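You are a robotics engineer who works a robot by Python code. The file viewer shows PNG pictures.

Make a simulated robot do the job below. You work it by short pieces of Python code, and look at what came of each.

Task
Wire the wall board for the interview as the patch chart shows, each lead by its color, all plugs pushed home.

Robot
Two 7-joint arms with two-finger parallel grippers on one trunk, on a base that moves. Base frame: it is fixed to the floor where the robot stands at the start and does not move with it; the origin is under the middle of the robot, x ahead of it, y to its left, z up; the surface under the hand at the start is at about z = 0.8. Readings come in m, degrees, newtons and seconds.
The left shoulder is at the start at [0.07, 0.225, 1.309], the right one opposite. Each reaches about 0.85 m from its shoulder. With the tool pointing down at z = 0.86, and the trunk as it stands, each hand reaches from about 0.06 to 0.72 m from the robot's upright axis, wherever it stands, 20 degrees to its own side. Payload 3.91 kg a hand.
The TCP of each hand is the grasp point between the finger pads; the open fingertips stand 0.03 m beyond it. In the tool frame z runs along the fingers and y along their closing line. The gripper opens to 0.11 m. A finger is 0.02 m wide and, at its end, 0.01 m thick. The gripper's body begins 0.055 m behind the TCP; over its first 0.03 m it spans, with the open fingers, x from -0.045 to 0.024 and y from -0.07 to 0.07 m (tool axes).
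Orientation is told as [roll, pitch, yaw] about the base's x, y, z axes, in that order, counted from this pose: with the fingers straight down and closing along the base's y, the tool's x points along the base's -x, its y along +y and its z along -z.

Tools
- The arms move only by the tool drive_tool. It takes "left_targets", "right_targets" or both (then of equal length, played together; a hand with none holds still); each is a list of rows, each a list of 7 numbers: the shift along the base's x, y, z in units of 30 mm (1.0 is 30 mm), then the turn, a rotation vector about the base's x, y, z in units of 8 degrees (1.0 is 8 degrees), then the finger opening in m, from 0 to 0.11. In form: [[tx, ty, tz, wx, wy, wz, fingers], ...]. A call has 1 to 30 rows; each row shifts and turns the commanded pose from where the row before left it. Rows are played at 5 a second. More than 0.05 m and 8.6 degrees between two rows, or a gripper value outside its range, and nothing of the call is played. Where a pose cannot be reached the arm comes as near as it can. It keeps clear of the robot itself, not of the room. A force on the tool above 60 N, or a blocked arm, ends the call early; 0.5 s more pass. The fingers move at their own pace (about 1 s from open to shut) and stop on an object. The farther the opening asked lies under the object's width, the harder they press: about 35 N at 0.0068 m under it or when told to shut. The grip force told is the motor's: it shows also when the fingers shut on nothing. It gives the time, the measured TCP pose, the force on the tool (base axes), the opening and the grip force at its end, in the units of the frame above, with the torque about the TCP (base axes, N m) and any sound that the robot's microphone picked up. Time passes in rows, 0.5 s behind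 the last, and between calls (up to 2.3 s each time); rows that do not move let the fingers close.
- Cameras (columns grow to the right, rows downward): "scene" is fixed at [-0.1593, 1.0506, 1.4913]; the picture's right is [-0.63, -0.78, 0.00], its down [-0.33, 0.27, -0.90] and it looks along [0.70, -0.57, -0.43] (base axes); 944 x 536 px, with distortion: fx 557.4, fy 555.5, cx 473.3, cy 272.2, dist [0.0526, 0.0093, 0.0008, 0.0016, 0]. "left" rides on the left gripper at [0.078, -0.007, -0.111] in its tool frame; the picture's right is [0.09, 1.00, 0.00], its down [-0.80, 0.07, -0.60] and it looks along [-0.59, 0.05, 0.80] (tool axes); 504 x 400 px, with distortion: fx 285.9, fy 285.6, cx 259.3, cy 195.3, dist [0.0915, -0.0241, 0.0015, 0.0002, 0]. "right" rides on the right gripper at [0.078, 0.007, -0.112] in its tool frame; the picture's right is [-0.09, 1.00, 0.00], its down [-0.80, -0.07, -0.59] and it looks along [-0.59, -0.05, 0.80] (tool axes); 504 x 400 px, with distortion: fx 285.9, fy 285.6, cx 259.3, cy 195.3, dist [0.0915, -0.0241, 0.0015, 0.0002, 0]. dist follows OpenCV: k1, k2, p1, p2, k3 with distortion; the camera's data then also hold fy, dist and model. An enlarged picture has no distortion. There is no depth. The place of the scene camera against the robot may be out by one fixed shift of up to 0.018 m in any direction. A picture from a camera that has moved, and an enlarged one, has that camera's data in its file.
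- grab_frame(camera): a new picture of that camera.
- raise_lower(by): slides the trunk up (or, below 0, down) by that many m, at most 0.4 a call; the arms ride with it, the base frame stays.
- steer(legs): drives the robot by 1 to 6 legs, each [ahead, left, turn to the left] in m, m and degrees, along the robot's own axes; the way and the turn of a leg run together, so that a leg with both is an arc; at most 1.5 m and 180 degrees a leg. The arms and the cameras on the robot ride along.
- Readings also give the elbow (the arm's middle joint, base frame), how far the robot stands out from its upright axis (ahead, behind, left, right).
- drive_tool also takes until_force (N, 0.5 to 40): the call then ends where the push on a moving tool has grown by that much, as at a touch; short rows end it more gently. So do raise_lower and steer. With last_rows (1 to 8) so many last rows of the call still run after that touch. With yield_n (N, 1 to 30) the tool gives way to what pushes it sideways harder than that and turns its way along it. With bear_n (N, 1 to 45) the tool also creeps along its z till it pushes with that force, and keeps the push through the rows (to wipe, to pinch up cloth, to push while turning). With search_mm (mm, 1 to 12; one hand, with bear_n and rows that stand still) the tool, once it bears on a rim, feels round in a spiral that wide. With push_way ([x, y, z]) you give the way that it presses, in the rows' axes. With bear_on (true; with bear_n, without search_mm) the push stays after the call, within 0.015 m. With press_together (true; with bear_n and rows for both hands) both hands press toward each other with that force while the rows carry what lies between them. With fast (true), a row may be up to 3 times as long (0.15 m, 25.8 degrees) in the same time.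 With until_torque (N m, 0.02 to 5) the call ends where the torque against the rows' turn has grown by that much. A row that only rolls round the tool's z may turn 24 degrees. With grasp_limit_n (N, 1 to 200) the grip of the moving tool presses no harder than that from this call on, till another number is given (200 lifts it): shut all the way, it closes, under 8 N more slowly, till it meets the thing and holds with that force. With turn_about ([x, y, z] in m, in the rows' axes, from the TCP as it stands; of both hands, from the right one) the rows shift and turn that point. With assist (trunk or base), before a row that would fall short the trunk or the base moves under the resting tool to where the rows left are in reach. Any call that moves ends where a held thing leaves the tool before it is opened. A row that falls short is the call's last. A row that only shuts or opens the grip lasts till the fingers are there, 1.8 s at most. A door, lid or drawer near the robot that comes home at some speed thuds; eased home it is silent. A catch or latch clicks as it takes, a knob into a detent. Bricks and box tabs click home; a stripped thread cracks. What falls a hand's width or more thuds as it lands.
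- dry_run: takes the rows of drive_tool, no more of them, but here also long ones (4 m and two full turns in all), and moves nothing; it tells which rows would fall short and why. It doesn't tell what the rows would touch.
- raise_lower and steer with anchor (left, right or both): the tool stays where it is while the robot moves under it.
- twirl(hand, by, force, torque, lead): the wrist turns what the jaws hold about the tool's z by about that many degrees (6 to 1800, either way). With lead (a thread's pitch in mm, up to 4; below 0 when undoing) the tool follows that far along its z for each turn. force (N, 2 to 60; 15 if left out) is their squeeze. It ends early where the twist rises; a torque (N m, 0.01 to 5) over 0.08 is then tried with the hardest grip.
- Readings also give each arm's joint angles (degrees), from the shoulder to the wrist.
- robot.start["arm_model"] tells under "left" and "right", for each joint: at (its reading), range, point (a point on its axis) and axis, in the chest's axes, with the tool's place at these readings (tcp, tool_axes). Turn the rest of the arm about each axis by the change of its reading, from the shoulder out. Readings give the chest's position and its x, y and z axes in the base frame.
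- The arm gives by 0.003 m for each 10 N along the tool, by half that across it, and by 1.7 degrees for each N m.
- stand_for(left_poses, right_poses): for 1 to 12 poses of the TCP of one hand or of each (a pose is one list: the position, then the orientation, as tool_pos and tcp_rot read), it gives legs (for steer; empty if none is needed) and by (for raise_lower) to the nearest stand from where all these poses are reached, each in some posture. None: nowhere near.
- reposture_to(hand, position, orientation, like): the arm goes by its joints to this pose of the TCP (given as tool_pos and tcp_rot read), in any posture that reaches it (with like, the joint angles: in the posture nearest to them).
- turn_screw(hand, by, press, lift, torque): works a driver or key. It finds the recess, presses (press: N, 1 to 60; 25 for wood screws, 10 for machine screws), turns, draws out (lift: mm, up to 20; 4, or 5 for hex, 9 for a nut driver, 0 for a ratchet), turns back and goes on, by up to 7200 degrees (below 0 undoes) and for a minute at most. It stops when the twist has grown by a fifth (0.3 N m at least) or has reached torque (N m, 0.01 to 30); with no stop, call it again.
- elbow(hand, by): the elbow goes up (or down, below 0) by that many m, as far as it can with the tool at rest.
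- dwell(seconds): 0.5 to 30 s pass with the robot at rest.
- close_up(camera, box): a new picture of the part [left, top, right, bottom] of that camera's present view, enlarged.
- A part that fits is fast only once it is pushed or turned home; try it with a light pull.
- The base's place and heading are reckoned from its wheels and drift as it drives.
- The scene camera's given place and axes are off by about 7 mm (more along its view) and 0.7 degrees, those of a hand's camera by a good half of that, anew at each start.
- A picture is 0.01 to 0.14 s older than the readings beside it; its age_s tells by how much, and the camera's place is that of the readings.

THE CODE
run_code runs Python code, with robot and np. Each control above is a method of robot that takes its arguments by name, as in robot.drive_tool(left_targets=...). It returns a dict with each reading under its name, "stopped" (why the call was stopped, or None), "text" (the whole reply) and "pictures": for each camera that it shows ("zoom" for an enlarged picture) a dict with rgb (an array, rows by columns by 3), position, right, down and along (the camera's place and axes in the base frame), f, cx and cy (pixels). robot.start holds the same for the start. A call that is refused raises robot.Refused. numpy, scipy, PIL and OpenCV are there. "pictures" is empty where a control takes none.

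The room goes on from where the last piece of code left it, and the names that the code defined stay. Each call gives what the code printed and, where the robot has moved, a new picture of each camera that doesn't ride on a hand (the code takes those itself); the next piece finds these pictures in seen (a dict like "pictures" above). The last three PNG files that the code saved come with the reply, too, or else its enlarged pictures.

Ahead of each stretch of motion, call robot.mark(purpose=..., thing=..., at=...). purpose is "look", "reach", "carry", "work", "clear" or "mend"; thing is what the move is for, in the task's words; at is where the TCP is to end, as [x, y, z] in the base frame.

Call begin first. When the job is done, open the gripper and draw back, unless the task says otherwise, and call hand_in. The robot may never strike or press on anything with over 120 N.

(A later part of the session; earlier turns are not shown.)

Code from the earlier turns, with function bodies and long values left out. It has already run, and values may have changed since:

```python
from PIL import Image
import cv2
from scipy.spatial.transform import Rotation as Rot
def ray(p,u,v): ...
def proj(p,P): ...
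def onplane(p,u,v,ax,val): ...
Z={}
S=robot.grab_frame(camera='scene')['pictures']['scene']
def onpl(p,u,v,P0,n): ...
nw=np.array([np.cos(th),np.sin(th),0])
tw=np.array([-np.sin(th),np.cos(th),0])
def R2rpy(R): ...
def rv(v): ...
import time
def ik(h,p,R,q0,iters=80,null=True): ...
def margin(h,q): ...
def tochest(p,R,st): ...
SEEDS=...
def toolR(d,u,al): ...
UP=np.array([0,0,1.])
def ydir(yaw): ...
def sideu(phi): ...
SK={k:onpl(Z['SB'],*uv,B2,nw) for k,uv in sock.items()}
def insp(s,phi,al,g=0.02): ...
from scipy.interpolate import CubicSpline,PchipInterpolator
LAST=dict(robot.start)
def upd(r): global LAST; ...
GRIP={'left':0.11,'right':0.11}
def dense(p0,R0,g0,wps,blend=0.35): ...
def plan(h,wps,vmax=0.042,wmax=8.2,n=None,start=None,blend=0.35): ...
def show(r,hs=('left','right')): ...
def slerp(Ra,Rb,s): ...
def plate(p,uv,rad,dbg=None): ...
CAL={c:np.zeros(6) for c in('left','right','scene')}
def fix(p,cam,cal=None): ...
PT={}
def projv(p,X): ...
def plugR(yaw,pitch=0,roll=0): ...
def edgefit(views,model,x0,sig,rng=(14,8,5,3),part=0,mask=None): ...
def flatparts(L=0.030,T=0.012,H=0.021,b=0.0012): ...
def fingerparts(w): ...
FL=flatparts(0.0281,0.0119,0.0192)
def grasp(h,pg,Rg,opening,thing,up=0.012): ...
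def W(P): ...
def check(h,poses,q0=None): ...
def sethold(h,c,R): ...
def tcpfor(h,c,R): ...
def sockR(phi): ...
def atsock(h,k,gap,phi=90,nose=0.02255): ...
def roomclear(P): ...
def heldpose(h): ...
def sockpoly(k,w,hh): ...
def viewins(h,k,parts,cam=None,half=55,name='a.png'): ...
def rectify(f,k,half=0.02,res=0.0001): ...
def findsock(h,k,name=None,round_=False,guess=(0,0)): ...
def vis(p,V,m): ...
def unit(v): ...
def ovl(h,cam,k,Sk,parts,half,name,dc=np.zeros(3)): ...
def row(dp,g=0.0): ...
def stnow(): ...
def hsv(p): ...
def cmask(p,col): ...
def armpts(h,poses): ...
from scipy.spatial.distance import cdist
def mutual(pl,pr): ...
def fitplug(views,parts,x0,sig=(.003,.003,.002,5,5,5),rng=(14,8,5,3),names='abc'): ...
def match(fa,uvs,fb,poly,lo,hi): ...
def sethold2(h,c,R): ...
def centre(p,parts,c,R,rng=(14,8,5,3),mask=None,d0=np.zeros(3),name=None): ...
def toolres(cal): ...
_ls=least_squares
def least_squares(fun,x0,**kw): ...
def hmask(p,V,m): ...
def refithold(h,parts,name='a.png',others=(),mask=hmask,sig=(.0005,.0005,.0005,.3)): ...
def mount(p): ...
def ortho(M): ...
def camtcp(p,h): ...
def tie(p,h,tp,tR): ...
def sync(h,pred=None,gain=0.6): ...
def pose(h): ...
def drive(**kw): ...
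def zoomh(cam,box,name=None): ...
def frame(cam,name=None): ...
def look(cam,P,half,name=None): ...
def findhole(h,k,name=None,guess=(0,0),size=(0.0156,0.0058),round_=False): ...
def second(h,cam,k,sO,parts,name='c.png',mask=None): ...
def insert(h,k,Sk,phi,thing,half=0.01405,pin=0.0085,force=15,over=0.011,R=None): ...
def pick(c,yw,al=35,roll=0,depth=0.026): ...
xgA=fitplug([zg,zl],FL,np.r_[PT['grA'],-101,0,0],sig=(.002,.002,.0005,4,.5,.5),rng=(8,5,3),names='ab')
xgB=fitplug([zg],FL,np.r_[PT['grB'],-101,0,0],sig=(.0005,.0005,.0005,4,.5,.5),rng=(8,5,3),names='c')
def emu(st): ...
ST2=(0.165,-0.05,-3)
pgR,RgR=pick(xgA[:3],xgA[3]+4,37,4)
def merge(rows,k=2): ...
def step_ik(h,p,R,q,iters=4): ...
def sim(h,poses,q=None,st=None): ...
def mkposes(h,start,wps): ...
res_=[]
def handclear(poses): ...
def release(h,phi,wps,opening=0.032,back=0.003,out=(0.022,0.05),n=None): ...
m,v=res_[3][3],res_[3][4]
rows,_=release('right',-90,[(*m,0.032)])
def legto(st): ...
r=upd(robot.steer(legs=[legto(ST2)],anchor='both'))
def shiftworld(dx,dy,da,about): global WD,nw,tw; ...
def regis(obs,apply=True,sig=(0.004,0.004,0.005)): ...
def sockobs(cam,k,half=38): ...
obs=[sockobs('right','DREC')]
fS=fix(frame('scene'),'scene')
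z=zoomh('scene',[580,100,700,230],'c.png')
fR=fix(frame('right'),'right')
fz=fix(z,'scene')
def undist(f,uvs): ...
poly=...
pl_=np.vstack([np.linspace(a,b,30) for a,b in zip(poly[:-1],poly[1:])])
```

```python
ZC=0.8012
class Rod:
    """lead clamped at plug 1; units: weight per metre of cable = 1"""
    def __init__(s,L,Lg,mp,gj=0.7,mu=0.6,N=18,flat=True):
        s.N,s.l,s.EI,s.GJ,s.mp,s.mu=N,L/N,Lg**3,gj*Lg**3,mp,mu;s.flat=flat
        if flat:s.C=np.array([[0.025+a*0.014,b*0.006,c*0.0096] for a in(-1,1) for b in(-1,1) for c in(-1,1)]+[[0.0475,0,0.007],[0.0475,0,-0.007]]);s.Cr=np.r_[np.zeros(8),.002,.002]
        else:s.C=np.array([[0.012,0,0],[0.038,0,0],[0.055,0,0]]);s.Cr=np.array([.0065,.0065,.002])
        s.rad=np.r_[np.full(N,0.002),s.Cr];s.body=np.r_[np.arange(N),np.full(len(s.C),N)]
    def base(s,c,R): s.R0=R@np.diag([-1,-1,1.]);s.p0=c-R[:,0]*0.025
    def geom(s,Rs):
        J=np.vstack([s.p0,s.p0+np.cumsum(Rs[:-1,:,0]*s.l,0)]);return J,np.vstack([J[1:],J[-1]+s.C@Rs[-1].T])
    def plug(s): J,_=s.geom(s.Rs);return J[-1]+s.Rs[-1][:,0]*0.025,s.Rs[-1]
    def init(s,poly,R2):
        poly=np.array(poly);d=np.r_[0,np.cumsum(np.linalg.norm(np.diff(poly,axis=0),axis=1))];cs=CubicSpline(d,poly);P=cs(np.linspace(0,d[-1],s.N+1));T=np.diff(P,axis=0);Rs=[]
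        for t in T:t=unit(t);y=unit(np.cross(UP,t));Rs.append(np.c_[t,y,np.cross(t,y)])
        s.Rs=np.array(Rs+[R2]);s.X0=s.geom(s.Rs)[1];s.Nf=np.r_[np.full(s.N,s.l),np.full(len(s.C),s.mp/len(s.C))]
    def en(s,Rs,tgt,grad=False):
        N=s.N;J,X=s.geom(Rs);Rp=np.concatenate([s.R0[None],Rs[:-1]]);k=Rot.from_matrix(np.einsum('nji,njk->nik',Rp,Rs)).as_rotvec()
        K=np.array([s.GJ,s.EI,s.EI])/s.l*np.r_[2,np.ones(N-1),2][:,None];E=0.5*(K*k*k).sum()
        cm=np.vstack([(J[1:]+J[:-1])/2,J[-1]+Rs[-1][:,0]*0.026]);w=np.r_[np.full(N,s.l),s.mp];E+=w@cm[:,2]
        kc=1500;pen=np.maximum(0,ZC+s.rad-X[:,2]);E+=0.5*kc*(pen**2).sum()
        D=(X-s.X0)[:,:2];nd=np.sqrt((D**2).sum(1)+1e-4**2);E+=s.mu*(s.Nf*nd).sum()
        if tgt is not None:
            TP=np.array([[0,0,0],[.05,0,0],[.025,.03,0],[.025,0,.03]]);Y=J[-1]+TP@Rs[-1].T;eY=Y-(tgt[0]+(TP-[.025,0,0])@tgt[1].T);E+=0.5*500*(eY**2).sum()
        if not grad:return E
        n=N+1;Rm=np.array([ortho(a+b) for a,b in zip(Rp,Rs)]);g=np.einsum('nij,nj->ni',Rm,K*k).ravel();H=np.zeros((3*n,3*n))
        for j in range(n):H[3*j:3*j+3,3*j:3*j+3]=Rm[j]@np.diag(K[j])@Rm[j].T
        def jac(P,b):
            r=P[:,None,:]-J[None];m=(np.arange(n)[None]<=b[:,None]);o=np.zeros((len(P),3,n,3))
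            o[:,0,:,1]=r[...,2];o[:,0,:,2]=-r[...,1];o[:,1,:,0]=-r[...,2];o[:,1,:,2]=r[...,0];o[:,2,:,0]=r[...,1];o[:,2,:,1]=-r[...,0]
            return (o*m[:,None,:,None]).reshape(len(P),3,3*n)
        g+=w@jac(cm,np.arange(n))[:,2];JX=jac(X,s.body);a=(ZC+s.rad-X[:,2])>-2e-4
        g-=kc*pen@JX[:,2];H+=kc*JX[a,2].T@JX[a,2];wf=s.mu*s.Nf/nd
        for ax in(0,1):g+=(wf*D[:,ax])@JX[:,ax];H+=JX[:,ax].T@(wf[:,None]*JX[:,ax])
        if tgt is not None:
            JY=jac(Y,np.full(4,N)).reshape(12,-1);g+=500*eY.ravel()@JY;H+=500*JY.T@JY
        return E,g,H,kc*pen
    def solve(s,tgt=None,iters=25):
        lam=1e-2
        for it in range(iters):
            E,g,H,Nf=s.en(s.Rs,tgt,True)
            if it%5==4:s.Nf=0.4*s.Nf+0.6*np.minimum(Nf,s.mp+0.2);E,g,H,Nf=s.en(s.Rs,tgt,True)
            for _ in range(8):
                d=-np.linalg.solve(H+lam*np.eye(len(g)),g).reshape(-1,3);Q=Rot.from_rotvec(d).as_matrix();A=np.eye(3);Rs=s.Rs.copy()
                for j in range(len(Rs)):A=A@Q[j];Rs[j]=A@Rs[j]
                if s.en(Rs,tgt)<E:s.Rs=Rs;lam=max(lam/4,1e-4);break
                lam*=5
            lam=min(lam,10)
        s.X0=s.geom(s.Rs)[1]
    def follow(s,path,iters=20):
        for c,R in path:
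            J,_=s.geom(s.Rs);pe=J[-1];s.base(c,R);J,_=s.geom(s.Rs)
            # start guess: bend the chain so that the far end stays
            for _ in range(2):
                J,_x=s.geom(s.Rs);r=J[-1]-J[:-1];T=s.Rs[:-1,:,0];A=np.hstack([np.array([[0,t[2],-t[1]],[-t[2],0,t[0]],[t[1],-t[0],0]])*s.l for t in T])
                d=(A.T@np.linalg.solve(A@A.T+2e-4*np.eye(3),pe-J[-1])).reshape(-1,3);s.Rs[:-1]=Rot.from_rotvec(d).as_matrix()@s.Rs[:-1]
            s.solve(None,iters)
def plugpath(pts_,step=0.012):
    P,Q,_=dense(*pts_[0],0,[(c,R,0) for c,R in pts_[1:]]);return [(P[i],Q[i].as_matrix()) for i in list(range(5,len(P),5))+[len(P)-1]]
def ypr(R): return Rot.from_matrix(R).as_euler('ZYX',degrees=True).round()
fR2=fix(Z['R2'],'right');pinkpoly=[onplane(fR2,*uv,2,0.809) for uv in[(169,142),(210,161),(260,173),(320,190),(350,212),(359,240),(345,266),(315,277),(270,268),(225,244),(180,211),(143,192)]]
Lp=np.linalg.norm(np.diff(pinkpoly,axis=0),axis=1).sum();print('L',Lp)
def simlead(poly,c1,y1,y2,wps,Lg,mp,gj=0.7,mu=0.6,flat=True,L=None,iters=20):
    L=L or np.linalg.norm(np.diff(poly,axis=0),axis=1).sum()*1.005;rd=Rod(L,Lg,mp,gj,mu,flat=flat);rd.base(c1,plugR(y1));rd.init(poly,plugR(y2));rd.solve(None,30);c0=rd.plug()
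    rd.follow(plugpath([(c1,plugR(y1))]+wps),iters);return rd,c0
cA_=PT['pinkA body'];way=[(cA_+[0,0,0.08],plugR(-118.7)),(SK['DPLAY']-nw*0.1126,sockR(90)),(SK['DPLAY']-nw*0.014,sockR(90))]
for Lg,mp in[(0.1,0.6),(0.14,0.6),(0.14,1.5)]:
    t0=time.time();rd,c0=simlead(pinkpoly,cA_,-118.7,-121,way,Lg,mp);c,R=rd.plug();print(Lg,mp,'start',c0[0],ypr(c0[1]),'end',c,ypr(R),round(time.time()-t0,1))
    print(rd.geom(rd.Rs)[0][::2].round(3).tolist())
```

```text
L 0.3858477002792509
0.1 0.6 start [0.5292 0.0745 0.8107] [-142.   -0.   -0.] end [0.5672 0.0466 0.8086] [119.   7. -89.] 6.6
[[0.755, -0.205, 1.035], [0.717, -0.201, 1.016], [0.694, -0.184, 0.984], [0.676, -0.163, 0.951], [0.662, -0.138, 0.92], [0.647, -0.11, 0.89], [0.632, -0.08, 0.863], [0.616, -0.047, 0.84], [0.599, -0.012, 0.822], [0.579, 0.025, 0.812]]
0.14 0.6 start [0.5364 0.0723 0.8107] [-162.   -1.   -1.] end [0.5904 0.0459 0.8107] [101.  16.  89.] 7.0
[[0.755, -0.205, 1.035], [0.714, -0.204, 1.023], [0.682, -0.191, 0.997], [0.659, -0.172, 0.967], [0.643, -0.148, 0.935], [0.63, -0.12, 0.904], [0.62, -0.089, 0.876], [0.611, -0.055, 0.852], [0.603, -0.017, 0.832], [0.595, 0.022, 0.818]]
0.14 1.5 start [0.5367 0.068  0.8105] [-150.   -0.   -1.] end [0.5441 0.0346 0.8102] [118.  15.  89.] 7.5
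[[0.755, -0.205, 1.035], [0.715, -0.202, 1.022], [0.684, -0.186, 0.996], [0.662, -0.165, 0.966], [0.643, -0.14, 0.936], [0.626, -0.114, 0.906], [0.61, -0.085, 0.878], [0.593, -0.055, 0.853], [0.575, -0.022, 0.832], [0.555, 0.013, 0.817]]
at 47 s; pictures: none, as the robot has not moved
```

```python
def drawrod(f,rd,im,col):
    J=rd.geom(rd.Rs)[0];uv=np.array([proj(f,P) for P in J]);cv2.polylines(im,[np.round(uv*16).astype(np.int32)],False,col,1,cv2.LINE_AA,4)
im1=np.ascontiguousarray(fz['rgb']).copy();im2=np.ascontiguousarray(fR['rgb']).copy()
for Lg,col in[(0.07,(0,255,0)),(0.09,(0,255,255)),(0.12,(255,255,255))]:
    rd,c0=simlead(pinkpoly,cA_,-118.7,-121,way,Lg,0.8,L=0.40,iters=12);c,R=rd.plug();print(Lg,c,ypr(R),rd.geom(rd.Rs)[0][::3].round(3).tolist())
    Rg_=R@rv([np.radians(round(-ypr(R)[2]/180)*0),0,0])
    for sg in(1,):
        Re=sockR(-90)@np.diag([-1,-1,1.])
        # the lead's far plug frame points along the lead, so its nose is +x
        Re=sockR(-90) if R[2,2]>0 else sockR(90)
        if abs(R[2,2])<0.5:Re=sockR(-90)@rv([np.radians(ypr(R)[2]),0,0]).round()@rv([np.pi/2,0,0])
        for c_,R_ in plugpath([(c,R),(c+[0,0,0.08],R),(SK['MPLAY']-nw*0.12,Re),(SK['MPLAY']-nw*0.014,Re)]):rd.solve((c_,R_),8)
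        rd.solve((c_,R_),40);print(W(rd.geom(rd.Rs)[0][::2]).round(3).tolist());drawrod(fz,rd,im1,col);drawrod(fR,rd,im2,col)
Image.fromarray(im1).save('a.png');Image.fromarray(im2).save('b.png')
```

```text
0.07 [0.5602 0.065  0.8107] [110.   0.   0.] [[0.755, -0.205, 1.035], [0.711, -0.185, 0.993], [0.685, -0.151, 0.942], [0.659, -0.111, 0.895], [0.63, -0.066, 0.855], [0.598, -0.016, 0.825], [0.569, 0.041, 0.811]]
[[0.713, -0.322, 1.035], [0.672, -0.324, 1.017], [0.636, -0.314, 0.995], [0.602, -0.288, 1.002], [0.595, -0.27, 1.041], [0.609, -0.271, 1.083], [0.629, -0.283, 1.121], [0.65, -0.296, 1.158], [0.675, -0.307, 1.192], [0.713, -0.312, 1.214]]
0.09 [0.5697 0.0747 0.8108] [118.   1.   1.] [[0.755, -0.205, 1.035], [0.707, -0.184, 0.998], [0.682, -0.146, 0.949], [0.66, -0.102, 0.904], [0.636, -0.055, 0.863], [0.61, -0.004, 0.829], [0.581, 0.053, 0.811]]
[[0.713, -0.322, 1.035], [0.67, -0.323, 1.025], [0.627, -0.319, 1.016], [0.587, -0.305, 1.029], [0.57, -0.292, 1.067], [0.579, -0.287, 1.109], [0.604, -0.292, 1.146], [0.635, -0.3, 1.177], [0.671, -0.308, 1.201], [0.713, -0.312, 1.214]]
0.12 [0.5279 0.0403 0.8129] [122.   8.   8.] [[0.755, -0.205, 1.035], [0.698, -0.195, 1.005], [0.662, -0.164, 0.958], [0.634, -0.127, 0.911], [0.605, -0.083, 0.87], [0.575, -0.034, 0.836], [0.541, 0.019, 0.816]]
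[[0.713, -0.322, 1.035], [0.669, -0.324, 1.031], [0.624, -0.322, 1.031], [0.584, -0.316, 1.049], [0.563, -0.307, 1.086], [0.567, -0.301, 1.129], [0.592, -0.3, 1.166], [0.628, -0.304, 1.191], [0.669, -0.309, 1.207], [0.713, -0.312, 1.214]]
at 47 s; pictures: a.png, b.png
```

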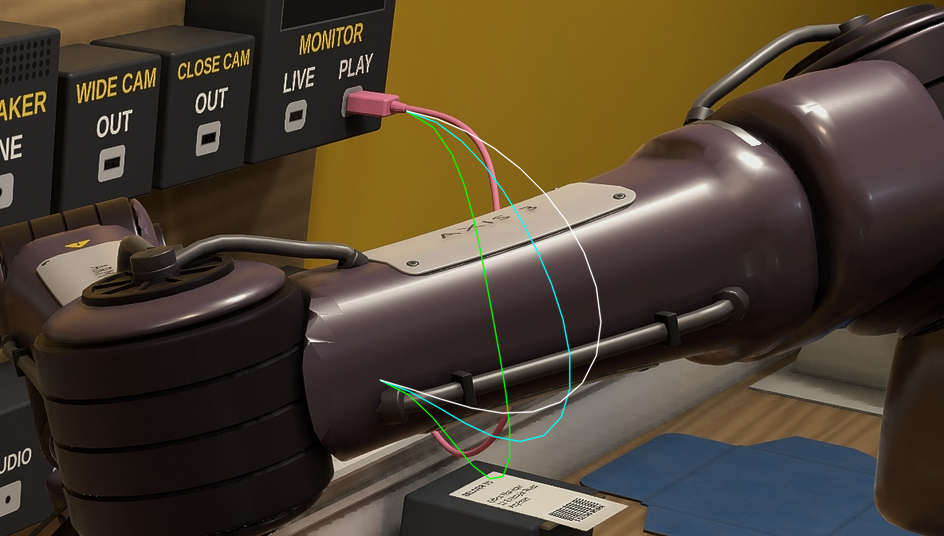

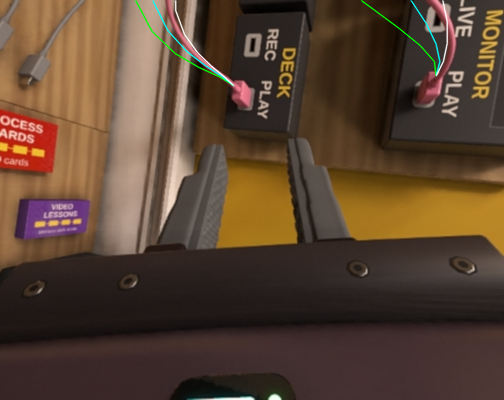

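```python
_en=Rod.en
def en2(s,Rs,tgt,grad=False):
    N=s.N;J,X=s.geom(Rs);Rp=np.concatenate([s.R0[None],Rs[:-1]]);k=Rot.from_matrix(np.einsum('nji,njk->nik',Rp,Rs)).as_rotvec();k0=getattr(s,'k0',0*k)
    K=np.array([s.GJ,s.EI,s.EI])/s.l*np.r_[2,np.ones(N-1),2][:,None];dE=0.5*(K*((k-k0)**2-k*k)).sum()
    if not grad:return _en(s,Rs,tgt)+dE
    E,g,H,Nf=_en(s,Rs,tgt,True);Rm=Rp@Rot.from_rotvec(k/2).as_matrix()
    return E+dE,g-np.einsum('nij,nj->ni',Rm,K*k0).ravel(),H,Nf
Rod.en=en2
def simlead(poly,c1,y1,y2,wps,Lg,mp,gj=0.7,mu=0.6,flat=True,L=None,iters=12,mem=1.0):
    L=L or np.linalg.norm(np.diff(poly,axis=0),axis=1).sum()*1.01;rd=Rod(L,Lg,mp,gj,mu,flat=flat);rd.base(c1,plugR(y1));rd.init(poly,plugR(y2))
    Rp=np.concatenate([rd.R0[None],rd.Rs[:-1]]);rd.k0=mem*Rot.from_matrix(np.einsum('nji,njk->nik',Rp,rd.Rs)).as_rotvec()
    rd.solve(None,20);c0=rd.plug();rd.follow(plugpath([(c1,plugR(y1))]+wps),iters);return rd,c0
im1=np.ascontiguousarray(fz['rgb']).copy();im2=np.ascontiguousarray(fR['rgb']).copy()
for Lg,mp,col in[(0.07,0.5,(0,255,0)),(0.10,0.5,(0,255,255)),(0.13,0.8,(255,255,255))]:
    rd,c0=simlead(pinkpoly,cA_,-118.7,-121,way,Lg,mp,L=0.39);c,R=rd.plug();print(Lg,c,ypr(R),rd.geom(rd.Rs)[0][::3].round(3).tolist())
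    Re=sockR(-90) if R[2,2]>-0.3 else sockR(90)
    for c_,R_ in plugpath([(c,R),(c+[0,0,0.08],R),(SK['MPLAY']-nw*0.12,Re),(SK['MPLAY']-nw*0.014,Re)]):rd.solve((c_,R_),8)
    rd.solve((c_,R_),40);drawrod(fz,rd,im1,col);drawrod(fR,rd,im2,col);print(W(rd.geom(rd.Rs)[0][::2]).round(3).tolist())
Image.fromarray(im1).save('a.png');Image.fromarray(im2).save('b.png')
```

```text
0.07 [0.5775 0.0516 0.8107] [118.   0.  -0.] [[0.755, -0.205, 1.035], [0.711, -0.188, 0.993], [0.682, -0.16, 0.942], [0.652, -0.132, 0.891], [0.639, -0.081, 0.854], [0.618, -0.027, 0.825], [0.589, 0.03, 0.811]]
[[0.713, -0.322, 1.035], [0.67, -0.325, 1.029], [0.627, -0.327, 1.03], [0.587, -0.316, 1.043], [0.567, -0.29, 1.071], [0.585, -0.277, 1.105], [0.617, -0.287, 1.133], [0.646, -0.299, 1.163], [0.676, -0.308, 1.193], [0.713, -0.312, 1.214]]
0.1 [0.553  0.0119 0.8102] [123.  13. -90.] [[0.755, -0.205, 1.035], [0.703, -0.186, 1.005], [0.684, -0.142, 0.962], [0.689, -0.11, 0.908], [0.647, -0.097, 0.863], [0.603, -0.059, 0.836], [0.566, -0.009, 0.816]]
[[0.713, -0.322, 1.035], [0.671, -0.324, 1.041], [0.634, -0.335, 1.061], [0.598, -0.346, 1.082], [0.562, -0.341, 1.105], [0.562, -0.314, 1.135], [0.596, -0.306, 1.159], [0.633, -0.307, 1.182], [0.672, -0.311, 1.201], [0.713, -0.312, 1.214]]
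0.13 [ 0.5491 -0.008   0.812 ] [127.  23. -91.] [[0.755, -0.205, 1.035], [0.699, -0.187, 1.013], [0.673, -0.138, 0.981], [0.684, -0.099, 0.933], [0.65, -0.099, 0.882], [0.602, -0.071, 0.849], [0.563, -0.026, 0.822]]
[[0.713, -0.322, 1.035], [0.671, -0.325, 1.044], [0.637, -0.336, 1.068], [0.604, -0.351, 1.091], [0.567, -0.352, 1.113], [0.56, -0.324, 1.142], [0.593, -0.311, 1.166], [0.631, -0.309, 1.187], [0.671, -0.311, 1.203], [0.713, -0.312, 1.213]]
at 47 s; pictures: a.png, b.png
```

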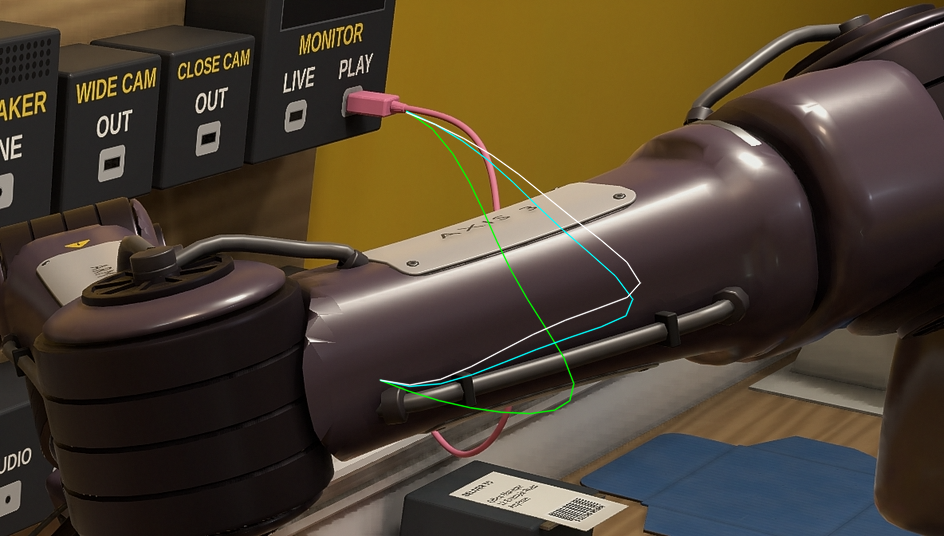

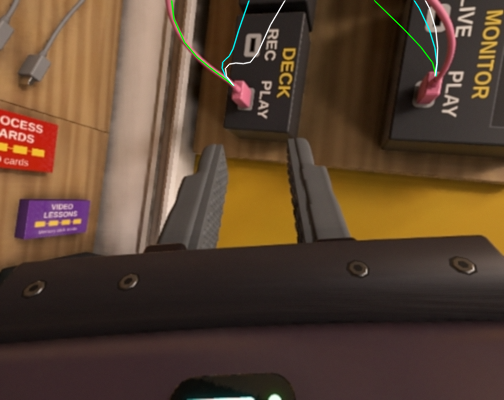

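```python
fR5=fix(tie(Z['R5'],'right',*camtcp(Z['R5'],'right')),'right')
def poly5(uvs): return [onplane(fR5,*uv,2,0.808) for uv in uvs]
POLY={'gray':poly5([(95,317),(140,324),(190,338),(235,347),(258,341),(267,322),(255,298),(225,286),(180,277),(135,271),(99,268)]),
'purple':poly5([(414,243),(360,232),(300,222),(250,212),(210,195),(188,165),(197,135),(230,120),(275,125),(330,150),(385,177),(438,190)]),
'orange':poly5([(271,63),(278,120),(292,180),(304,240),(301,290),(280,315),(252,314),(230,285),(222,230),(220,170),(213,83)]),
'white':poly5([(121,104),(165,141),(215,178),(262,214),(288,248),(284,277),(255,290),(220,277),(170,235),(125,190),(86,152)])}
def yawof(poly,end): 
    a,b=(poly[0],poly[1]) if end==0 else(poly[-1],poly[-2]);d=a-b;return np.degrees(np.arctan2(d[1],d[0]))
def handcable(J,p,R):
    P=np.vstack([np.linspace(a,b,4) for a,b in zip(J[:-1],J[1:])]);X=(P-p)@R
    def bd(lo,hi):d=np.maximum(np.array(lo)-X,X-np.array(hi));return np.where((d<0).all(1),d.max(1),np.linalg.norm(np.maximum(d,0),axis=1)).min()
    return np.round([bd([-.024,-.07,-.105],[.024,.07,-.055]),bd([.04,-.028,-.145],[.108,.014,-.098]),bd([-.042,-.042,-.24],[.042,.042,-.105])],3)
def trial(nm,poly,y1,y2,k,Lg=0.075,mp=0.6,mu=0.6,flat=True,via=()):
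    c1=poly[0]+ydir(y1)*0.025;c1[2]=0.811 if flat else 0.808
    way=[(c1+[0,0,0.08],plugR(y1)),*via,(SK[k]-nw*0.1126,sockR(90)),(SK[k]-nw*0.014,sockR(90))]
    rd,c0=simlead(poly,c1,y1,y2,way,Lg,mp,mu=mu,mem=0,flat=flat);c,R=rd.plug();J=rd.geom(rd.Rs)[0]
    print(nm,k,'L',round(rd.l*rd.N,3),'start',c0[0].round(3),ypr(c0[1]),'end',c.round(3),ypr(R),'hand-cable',handcable(J,*pick(c,ypr(R)[0],33)));return rd
for mp in(0.4,1.0):
    rd=trial('gray',POLY['gray'],-99,-101,'DREC',mp=mp);print(W(rd.geom(rd.Rs)[0][::2]).round(3).tolist())
    trial('purple',POLY['purple'],77,77,'VIEW',mp=mp);trial('purple',POLY['purple'],77,77,'LIVE',mp=mp)
    trial('orange',POLY['orange'],-167,-167,'CLOSE',mp=mp);trial('orange',POLY['orange'],-167,-167,'CCAM',mp=mp)
    trial('white',POLY['white'],-131,-131,'WIDE',mp=mp);trial('white',POLY['white'],-131,-131,'WCAM',mp=mp)
```

```text
gray DREC L 0.32 start [ 0.694 -0.202  0.811] [-84.  -0.   0.] end [ 0.685 -0.203  0.807] [-62.  -0.  90.] hand-cable [ 0.005  0.008 -0.016]
[[0.713, -0.262, 1.035], [0.681, -0.257, 1.02], [0.662, -0.247, 0.993], [0.65, -0.233, 0.962], [0.642, -0.219, 0.931], [0.635, -0.209, 0.897], [0.628, -0.208, 0.863], [0.625, -0.223, 0.831], [0.627, -0.252, 0.811], [0.636, -0.286, 0.807]]
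purple VIEW L 0.413 start [0.649 0.102 0.811] [60. -0. -0.] end [0.651 0.101 0.811] [45. -0. -0.] hand-cable [0.046 0.052 0.063]
purple LIVE L 0.413 start [0.649 0.102 0.811] [60. -0. -0.] end [ 0.631 -0.047  0.818] [122.  43. -89.] hand-cable [-0.022  0.04  -0.028]
orange CLOSE L 0.398 start [ 0.543 -0.094  0.811] [-178.   -0.   -0.] end [ 0.542 -0.104  0.811] [-144.   -0.   -1.] hand-cable [0.059 0.035 0.016]
orange CCAM L 0.398 start [ 0.543 -0.094  0.811] [-178.   -0.   -0.] end [ 0.624 -0.081  0.821] [-144.   54.   91.] hand-cable [-0.014  0.055 -0.014]
white WIDE L 0.388 start [ 0.592 -0.201  0.811] [-135.   -0.   -0.] end [ 0.615 -0.185  0.807] [-89.   0. -90.] hand-cable [0.05  0.007 0.063]
white WCAM L 0.388 start [ 0.592 -0.201  0.811] [-135.   -0.   -0.] end [0.634 0.027 0.824] [-140.   66.   91.] hand-cable [-0.002  0.072  0.001]
gray DREC L 0.32 start [ 0.69  -0.204  0.811] [-101.   -0.    0.] end [ 0.69  -0.203  0.811] [-84.  -0.   1.] hand-cable [ 0.011 -0.003 -0.032]
[[0.713, -0.262, 1.035], [0.682, -0.258, 1.019], [0.667, -0.246, 0.989], [0.664, -0.231, 0.957], [0.665, -0.215, 0.925], [0.666, -0.203, 0.892], [0.664, -0.202, 0.857], [0.659, -0.219, 0.826], [0.653, -0.25, 0.812], [0.65, -0.285, 0.811]]
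purple VIEW L 0.413 start [0.646 0.106 0.811] [77. -0. -0.] end [0.646 0.106 0.811] [65. -0. -0.] hand-cable [0.059 0.021 0.033]
purple LIVE L 0.413 start [0.646 0.106 0.811] [77. -0. -0.] end [0.644 0.003 0.819] [117.  46. -89.] hand-cable [-0.022  0.045 -0.028]
orange CLOSE L 0.398 start [ 0.542 -0.096  0.811] [-167.   -0.   -0.] end [ 0.542 -0.097  0.811] [-179.   -0.   -1.] hand-cable [0.059 0.075 0.091]
orange CCAM L 0.398 start [ 0.542 -0.096  0.811] [-167.   -0.   -0.] end [ 0.595 -0.082  0.822] [-152.   57.  -92.] hand-cable [-0.01   0.06  -0.013]
white WIDE L 0.388 start [ 0.593 -0.201  0.811] [-131.   -0.   -0.] end [ 0.593 -0.201  0.811] [-116.    0.   -1.] hand-cable [ 0.045 -0.004  0.053]
white WCAM L 0.388 start [ 0.593 -0.201  0.811] [-131.   -0.   -0.] end [ 0.622 -0.003  0.824] [-126.   65. -111.] hand-cable [-0.004  0.069 -0.004]
at 47 s; pictures: none, as the robot has not moved
```

```python
xgB[:3]=PT['grB'];xgA[:3]=PT['grA']
for roll in(10,14,18):
    pg,Rg=pick(xgB[:3],xgB[3]+3,35,roll);pre=pg-Rg[:,2]*0.045+[0,0,0.005];print(roll,handclear([(pre,Rg),(pg,Rg)]))
pg,Rg=pick(xgB[:3],xgB[3]+3,35,14);pre=pg-Rg[:,2]*0.045+[0,0,0.005]
rowsL,posL=plan('left',[(pre+[-0.03,0.06,0.02],Rg,0.032),(pre,Rg,0.032)])
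Rv=rv([0,0,np.radians(35)])@pose('right')[1]
rowsR,posR=plan('right',[(np.array([0.53,-0.37,1.13]),Rv,0.032)],n=len(rowsL))
ex,pe=plan('left',[(pg,Rg,0.032)],start=(pre,Rg));check('left',posL+pe);mutual(posL,posR)
print(len(rowsL),robot.dry_run(left_targets=rowsL+ex,right_targets=rowsR+[[0,0,0,0,0,0,0.032]]*len(ex))['text'])
```

```text
10 {'counter': (0.042, 1), 'boxes': (0.021, 0), 'rail': (0.014, 1), 'wall': (0.043, 0)}
14 {'counter': (0.039, 1), 'boxes': (0.035, 0), 'rail': (0.019, 1), 'wall': (0.048, 1)}
18 {'counter': (0.036, 1), 'boxes': (0.039, 0), 'rail': (0.023, 1), 'wall': (0.053, 1)}
clear {('hand', 'counter'): (0.039, 12), ('hand', 'boxes'): (0.026, 4), ('hand', 'rail'): (0.019, 12), ('hand', 'wall'): (0.048, 12), ('arm', 'boxes'): (0.027, 9)} q end [ 56.   2. -80.  43. -41.  -2.  18.]
between arms [0.42 0.39 0.36 0.34 0.32 0.3  0.29 0.29 0.28 0.28]
10 every row is in reach
at 47 s; pictures: scene
```

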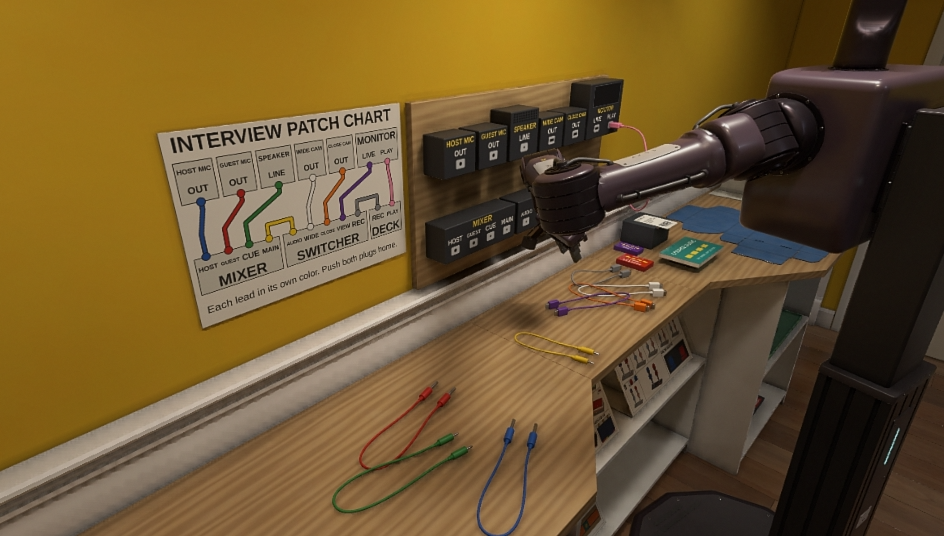

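```python
def lowfinger(p,R,w): return min((V@R.T+p)[:,2].min() for V in fingerparts(w))
def graspose(x,al=35,roll=0,w=0.03,dyaw=0,back=0.0005,clear=0.0,depth=0.0245):
    p,R=pick(x[:3]-back*ydir(x[3]),x[3]+dyaw,al,roll,depth);lift=max(0,ZC+clear-lowfinger(p,R,w));print('raised by',round(lift,4));return p+[0,0,lift],R
pg,Rg=graspose(xgB,35,12,0.028,2);pre=pg-Rg[:,2]*0.045+[0,0,0.003]
rowsL,posL=plan('left',[(pre+[-0.045,0.07,0.015],Rg,0.028),(pre,Rg,0.028)]);check('left',posL)
rowsR,posR=plan('right',[(np.array([0.53,-0.37,1.13]),Rv,0.032)],n=len(rowsL))
robot.mark(purpose='reach',thing='gray lead, first plug',at=[float(a) for a in pg])
r=drive(left_targets=rowsL,right_targets=rowsR);show(r)
frame('right','c.png')
x=fitplug([look('left',xgB[:3],50)],FL,xgB,sig=(.002,.002,.0004,3,.3,.3),rng=(18,10,6,4),names='a');frame('left','b.png');
```

```text
raised by 0.0056
clear {('hand', 'boxes'): (0.026, 9), ('hand', 'rail'): (0.015, 9), ('hand', 'wall'): (0.045, 9), ('arm', 'boxes'): (0.017, 9)} q end [ 58.  10. -77.  56. -48.  -4.  23.]
stopped: None t 50.3
left [0.7236, -0.168, 0.8744] [14.6, -34.3, -105.0] F [-0.3, 0.1, -0.3] M [-0.01, 0.01, -0.01] w 0.0289 0.1 q [57.8, 10.7, -76.6, 57.4, -48.2, -4.3, 23.2] el [0.5014, 0.194, 1.1533]
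right [0.5282, -0.3692, 1.1306] [73.1, -1.5, -7.8] F [0.3, 0.5, 0.5] M [-0.01, -0.01, 0.01] w 0.0318 0.2 q [46.1, 101.9, -66.3, 111.8, -23.8, 66.5, 135.8] el [0.18, -0.5762, 1.343]
  >> left joints allow a turn about the tool's z of: [250.0, -200.0] | right joints allow a turn about the tool's z of: [40.0, -350.0]
fit [   0.7314   -0.2122    0.8103 -100.7004    0.163     0.0125] 0.33 55
at 50 s; pictures: scene, c.png, a.png, b.png
```

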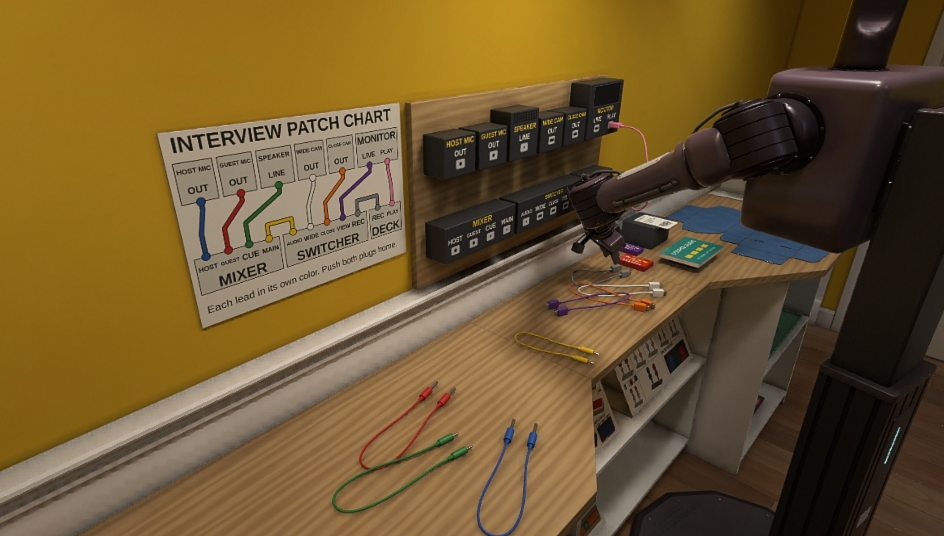

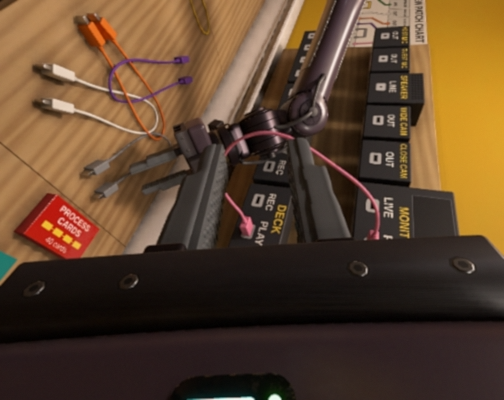

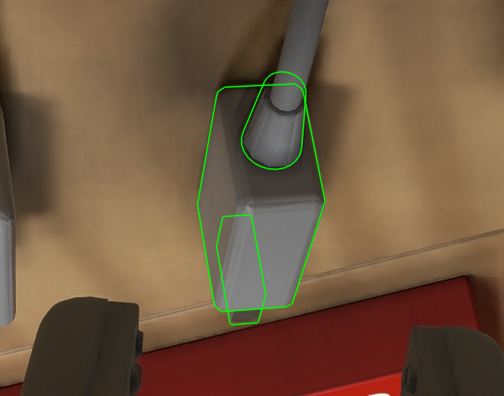

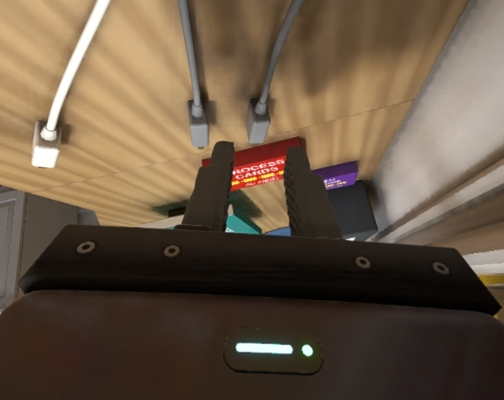

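```python
def graspose(x,al=35,roll=0,w=0.03,dyaw=0,back=0.0005,clear=-0.0008,depth=0.0245):
    p,R=pick(x[:3]-back*ydir(x[3]),x[3]+dyaw,al,roll,depth);lift=max(0,ZC+clear-lowfinger(p,R,w))/-R[2,2];print('depth',round(depth+lift,4));return p-R[:,2]*lift,R
def grasp(h,pg,Rg,opening,thing,off=None):
    robot.mark(purpose='reach',thing=thing,at=[float(a) for a in pg]);tp,_=pose(h)
    off=unit(unit(tp-pg)+UP)*0.014 if off is None else off
    rows,_=plan(h,[(pg+off,Rg,opening),(pg,Rg,opening)],vmax=0.016,wmax=4)
    rows+=[[0,0,0,0,0,0,0.0]]
    r=drive(**{h+'_targets':rows});show(r,(h,));print('target',pg,R2rpy(Rg),'est',pose(h)[0]);return r
xgB=x;pg,Rg=graspose(xgB,35,12,0.029,1,clear=-0.002)
r=grasp('left',pg,Rg,0.029,'gray lead, first plug')
sethold2('left',xgB[:3],plugR(xgB[3]));refithold('left',FL,sig=(.0008,.0005,.0008,.3))
p0,R0_=pose('left');p1,R1_=atsock('left','DREC',0.08);p2,R2_=atsock('left','DREC',0.04)
wp=[(p0+[-0.03,0.025,0.06],R0_,0),(p1+tw*0.06-UP*0.05-nw*0.0,slerp(R0_,R1_,0.7),0),(p1+tw*0.015+nw*0.015,R1_,0),(p2,R2_,0)]
rows,poses=plan('left',wp);print(len(rows));check('left',poses);print(robot.dry_run(left_targets=rows)['text']);print(W(np.array([p for p,R in poses])).round(3))
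```

```text
depth 0.0291
stopped: None t 52.8
left [0.7298, -0.1956, 0.8338] [14.5, -34.1, -107.8] F [2.0, -1.2, 3.3] M [-0.07, -0.03, 0.0] w 0.0106 34.8 q [58.1, -0.8, -80.5, 37.9, -45.4, 2.9, 15.7] el [0.5009, 0.1346, 1.155]
  >> left joints allow a turn about the tool's z of: [250.0, -200.0]
target [ 0.7294 -0.1944  0.8336] [  14.5465  -34.1279 -107.9834] est [ 0.7294 -0.1949  0.8334]
alpha 34.51787468139529 [-0.0003  0.      0.029 ]
in hand [-0.0004  0.0003 -0.0014 -0.0363] 0.56 25 [-0.0007  0.0003  0.0276]
21
clear {('hand', 'boxes'): (0.025, 3), ('hand', 'rail'): (0.019, 0), ('hand', 'wall'): (0.049, 0), ('arm', 'boxes'): (0.019, 0)} q end [  2.  10. -27. 101. -16.  -4. 102.]
every row is in reach
[[ 0.682 -0.3    0.85 ]
 [ 0.668 -0.283  0.884]
 [ 0.661 -0.27   0.902]
 [ 0.658 -0.262  0.909]
 [ 0.656 -0.254  0.916]
 [ 0.653 -0.246  0.924]
 [ 0.651 -0.238  0.931]
 [ 0.648 -0.229  0.939]
 [ 0.646 -0.221  0.946]
 [ 0.644 -0.213  0.954]
 [ 0.641 -0.205  0.961]
 [ 0.639 -0.197  0.969]
 [ 0.637 -0.192  0.977]
 [ 0.637 -0.19   0.985]
 [ 0.637 -0.192  0.994]
 [ 0.639 -0.197  1.003]
 [ 0.641 -0.204  1.012]
 [ 0.644 -0.213  1.022]
 [ 0.647 -0.222  1.031]
 [ 0.663 -0.234  1.035]
 [ 0.673 -0.24   1.035]]
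at 53 s; pictures: scene, a.png
```

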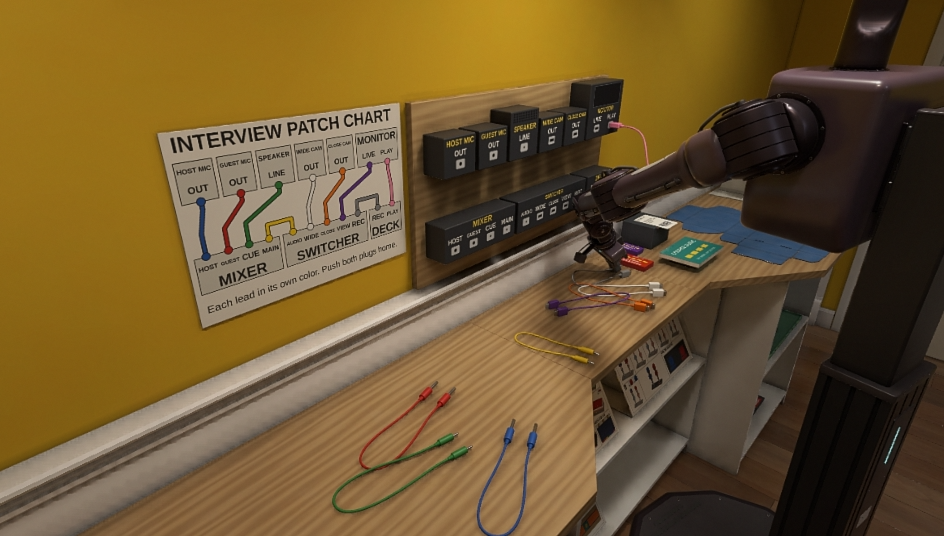

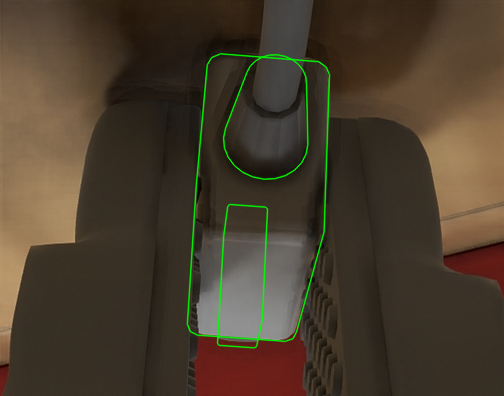

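```python
robot.mark(purpose='carry',thing='gray lead to DECK REC',at=[float(a) for a in atsock('left','DREC',-0.0085)[0]])
r=drive(left_targets=rows);show(r,('left',))
def aim(h,k,parts,size=(0.0153,0.0057),round_=False,mask=hmask):
    refithold(h,parts,mask=mask,sig=(.0005,.0005,.0005,.3));s=findhole(h,k,'b.png',size=size,round_=round_);c,R=heldpose(h);print('rel own',W(c-s['mid']),'axis',W(R[:,0]),W(R[:,2]));return s
sO=aim('left','DREC',FL);zoomh('scene',[520,230,700,340],'c.png');
```

```text
stopped: None t 58.2
left [0.7008, -0.1284, 1.0348] [-90.0, -0.2, 43.6] F [-0.5, -0.3, -0.3] M [0.02, 0.0, 0.0] w 0.0106 35.2 q [1.8, 10.9, -28.2, 101.0, -14.6, -4.4, 101.9] el [0.2745, 0.2187, 1.0118]
  >> left joints allow a turn about the tool's z of: [340.0, -80.0]
in hand [-0.      0.0002  0.0001 -1.2155] 0.77 26 [-0.0007  0.0005  0.0277]
hole t,z mm 0.1 -0.1 score 0.82
rel own [-0.0628  0.0007 -0.0006] axis [0.9997 0.0243 0.0023] [-0.0243  0.9997  0.0009]
at 58 s; pictures: scene, a.png, b.png, c.png
```

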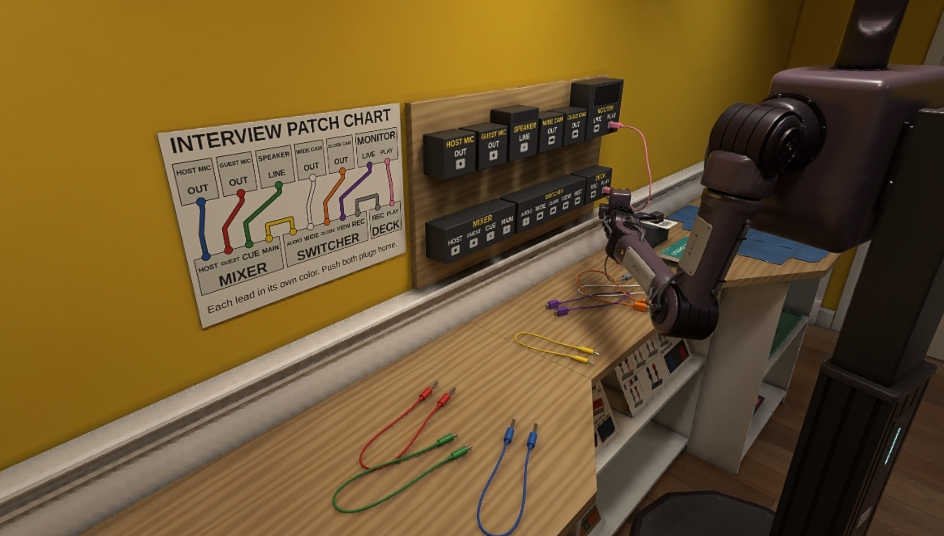

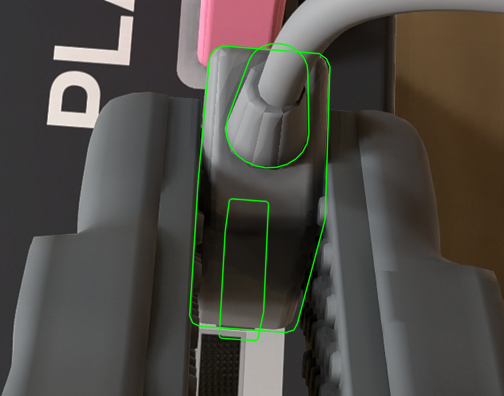

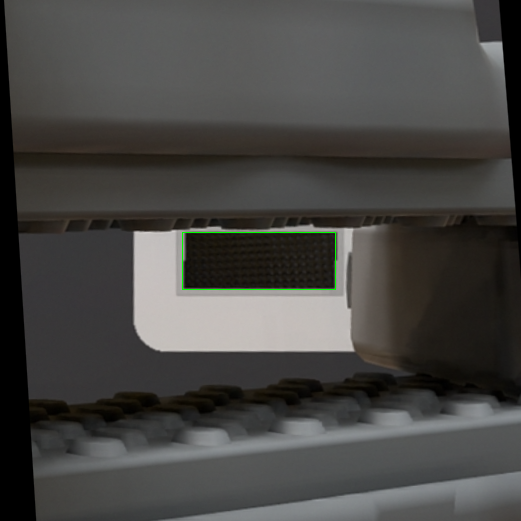

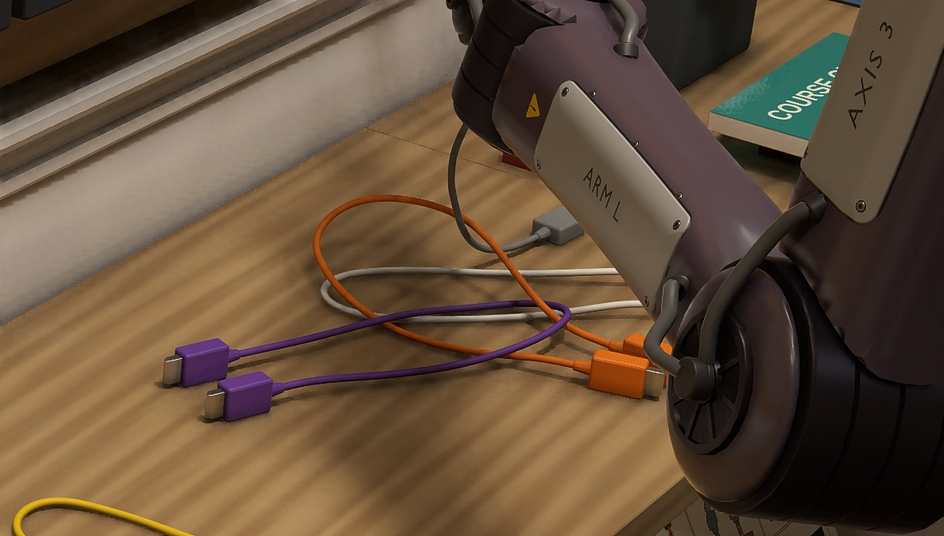

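```python
frame('right','a.png');zr=zoomh('right',[50,30,270,230],'b.png');viewins('left','DREC',FL,'right',40,'c.png');
```

```text
at 58 s; pictures: a.png, b.png, c.png
```

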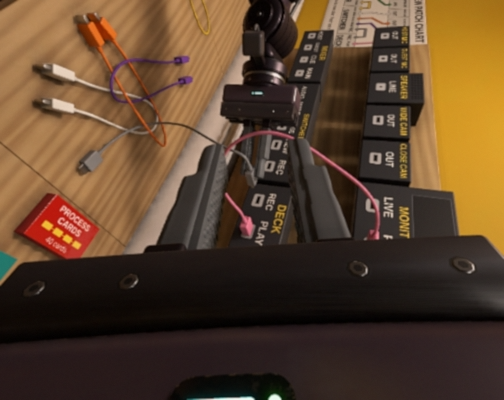

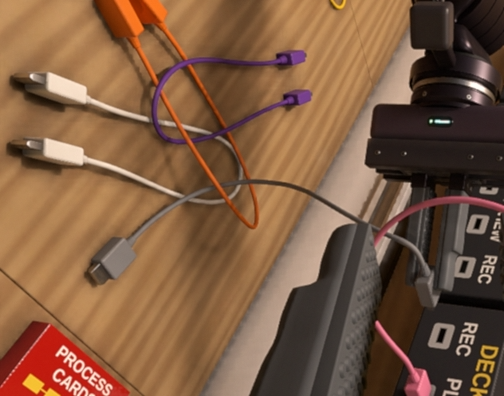

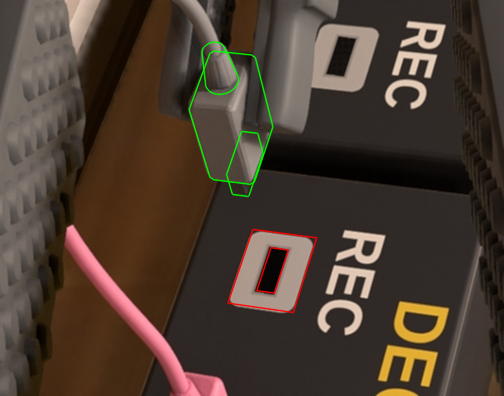

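```python
za=zoomh('right',[115,95,199,161],'a.png');zb=zoomh('scene',[570,250,640,305],'b.png')
```

```text
at 58 s; pictures: a.png, b.png
```

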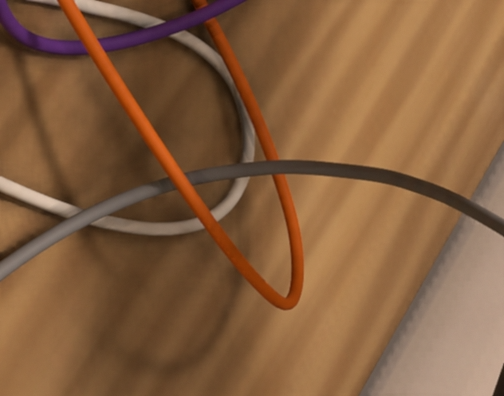

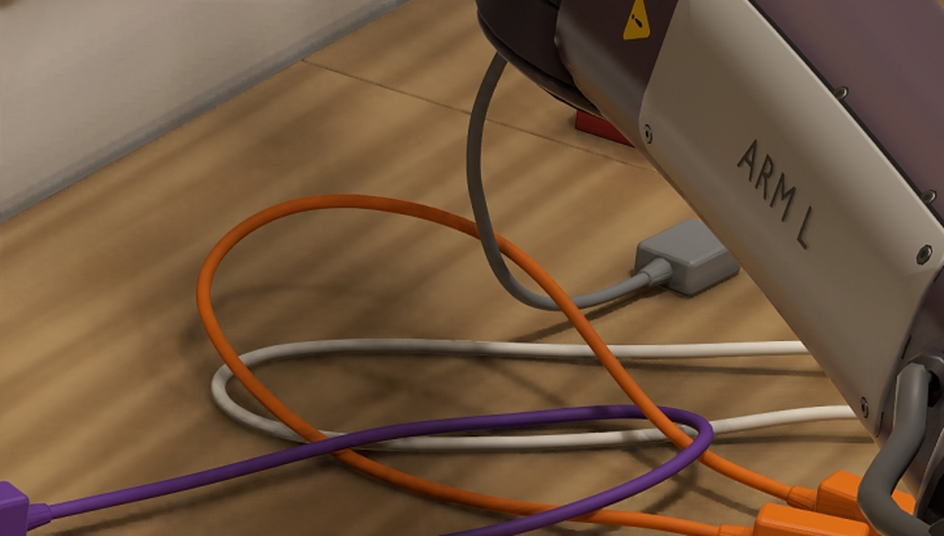

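```python
def allik(h,p,R,st,seeds=None):
    pc,Rc=tochest(p,R,st);out=[]
    for s in (SEEDS if seeds is None else seeds):
        q,e=ik(h,pc,Rc,s,50)
        if e<0.002: out.append((int(margin(h,q)),np.degrees(q).round().astype(int).tolist()))
    return sorted(out,reverse=True)
SE2=np.vstack([SEEDS,np.radians([[10,5,-10,100,0,-40,165],[10,5,-10,100,0,-40,-165],[40,50,-50,100,-30,-20,-140]])])
FLIP=np.diag([-1,-1,1.])
c2=0.52*nw-0.22*tw+UP*0.96;st=stnow()
for az in(110,135,160,180,205,230,270):
    u=np.cos(np.radians(az))*nw+np.sin(np.radians(az))*tw
    R=toolR(-UP,u,35);Rf=toolR(-UP,u,50)@FLIP
    print(az,'normal',allik('right',c2-0.024*R[:,2],R,st,SE2)[:2],'| flipped',allik('right',c2-0.024*Rf[:,2],Rf,st,SE2)[:1])
p,R=insp(SK['SREC'],0,35);print('SREC above',allik('right',p,R,st,SE2)[:3])
p,R=insp(SK['SREC'],0,50);print('SREC above flipped',allik('right',p,R@FLIP,st,SE2)[:3])
print('left catch')
c2=0.62*nw-0.15*tw+UP*0.87
for az in(60,90,120,150,180):
    u=np.cos(np.radians(az))*nw+np.sin(np.radians(az))*tw;R=toolR(-UP,u,35);print(az,allik('left',c2-0.024*R[:,2],R,st,SE2)[:2])
```

```text
110 normal [] | flipped [(0, [110, -22, -130, 102, -81, 7, -97])]
135 normal [] | flipped [(4, [111, -18, -129, 115, -79, -12, -107])]
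160 normal [(17, [-32, -5, -49, 125, 62, -21, 148]), (17, [-32, -5, -49, 125, 62, -21, 148])] | flipped [(14, [22, 35, -64, 130, -30, -97, 105])]
180 normal [(11, [84, 26, -125, 132, -59, -83, -5]), (10, [-40, 3, -34, 134, 31, -35, 155])] | flipped [(11, [-19, 3, -46, 132, 70, -58, -48])]
205 normal [(8, [19, 66, -73, 135, 11, -37, -134]), (8, [11, 64, -64, 135, 9, -36, -136])] | flipped [(10, [-20, 9, -7, 134, -58, -64, 36])]
230 normal [(16, [6, 65, -41, 128, -27, -11, -132]), (16, [-1, 60, -32, 128, -32, -12, -135])] | flipped [(15, [20, 56, -42, 128, -53, -24, 64])]
270 normal [(31, [75, 58, -104, 107, -34, 30, -141]), (29, [70, 59, -98, 107, -38, 29, -143])] | flipped [(28, [67, 55, -85, 111, -55, 13, 41])]
SREC above [(21, [27, -2, -38, 97, 23, -88, 4]), (20, [27, -3, -39, 96, 31, -88, -3]), (19, [28, -3, -41, 95, 39, -88, -9])]
SREC above flipped [(41, [49, 24, -61, 102, -43, -67, -83]), (41, [46, 23, -58, 102, -40, -68, -88]), (40, [41, 21, -54, 103, -32, -70, -99])]
left catch
60 [(29, [75, 31, -117, 71, -23, 46, -142]), (28, [74, 31, -116, 71, -24, 46, -143])]
90 [(41, [58, 48, -99, 93, -16, 14, -131]), (38, [53, 48, -92, 93, -20, 13, -134])]
120 [(37, [36, 50, -83, 106, -1, -18, -127]), (37, [35, 50, -82, 106, -1, -18, -127])]
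150 [(36, [45, 38, -106, 107, 35, -51, -121]), (36, [38, 39, -98, 107, 35, -49, -127])]
180 [(26, [59, 20, -111, 100, -12, -89, -51]), (26, [57, 17, -104, 97, -46, -89, -23])]
at 58 s; pictures: none, as the robot has not moved
```

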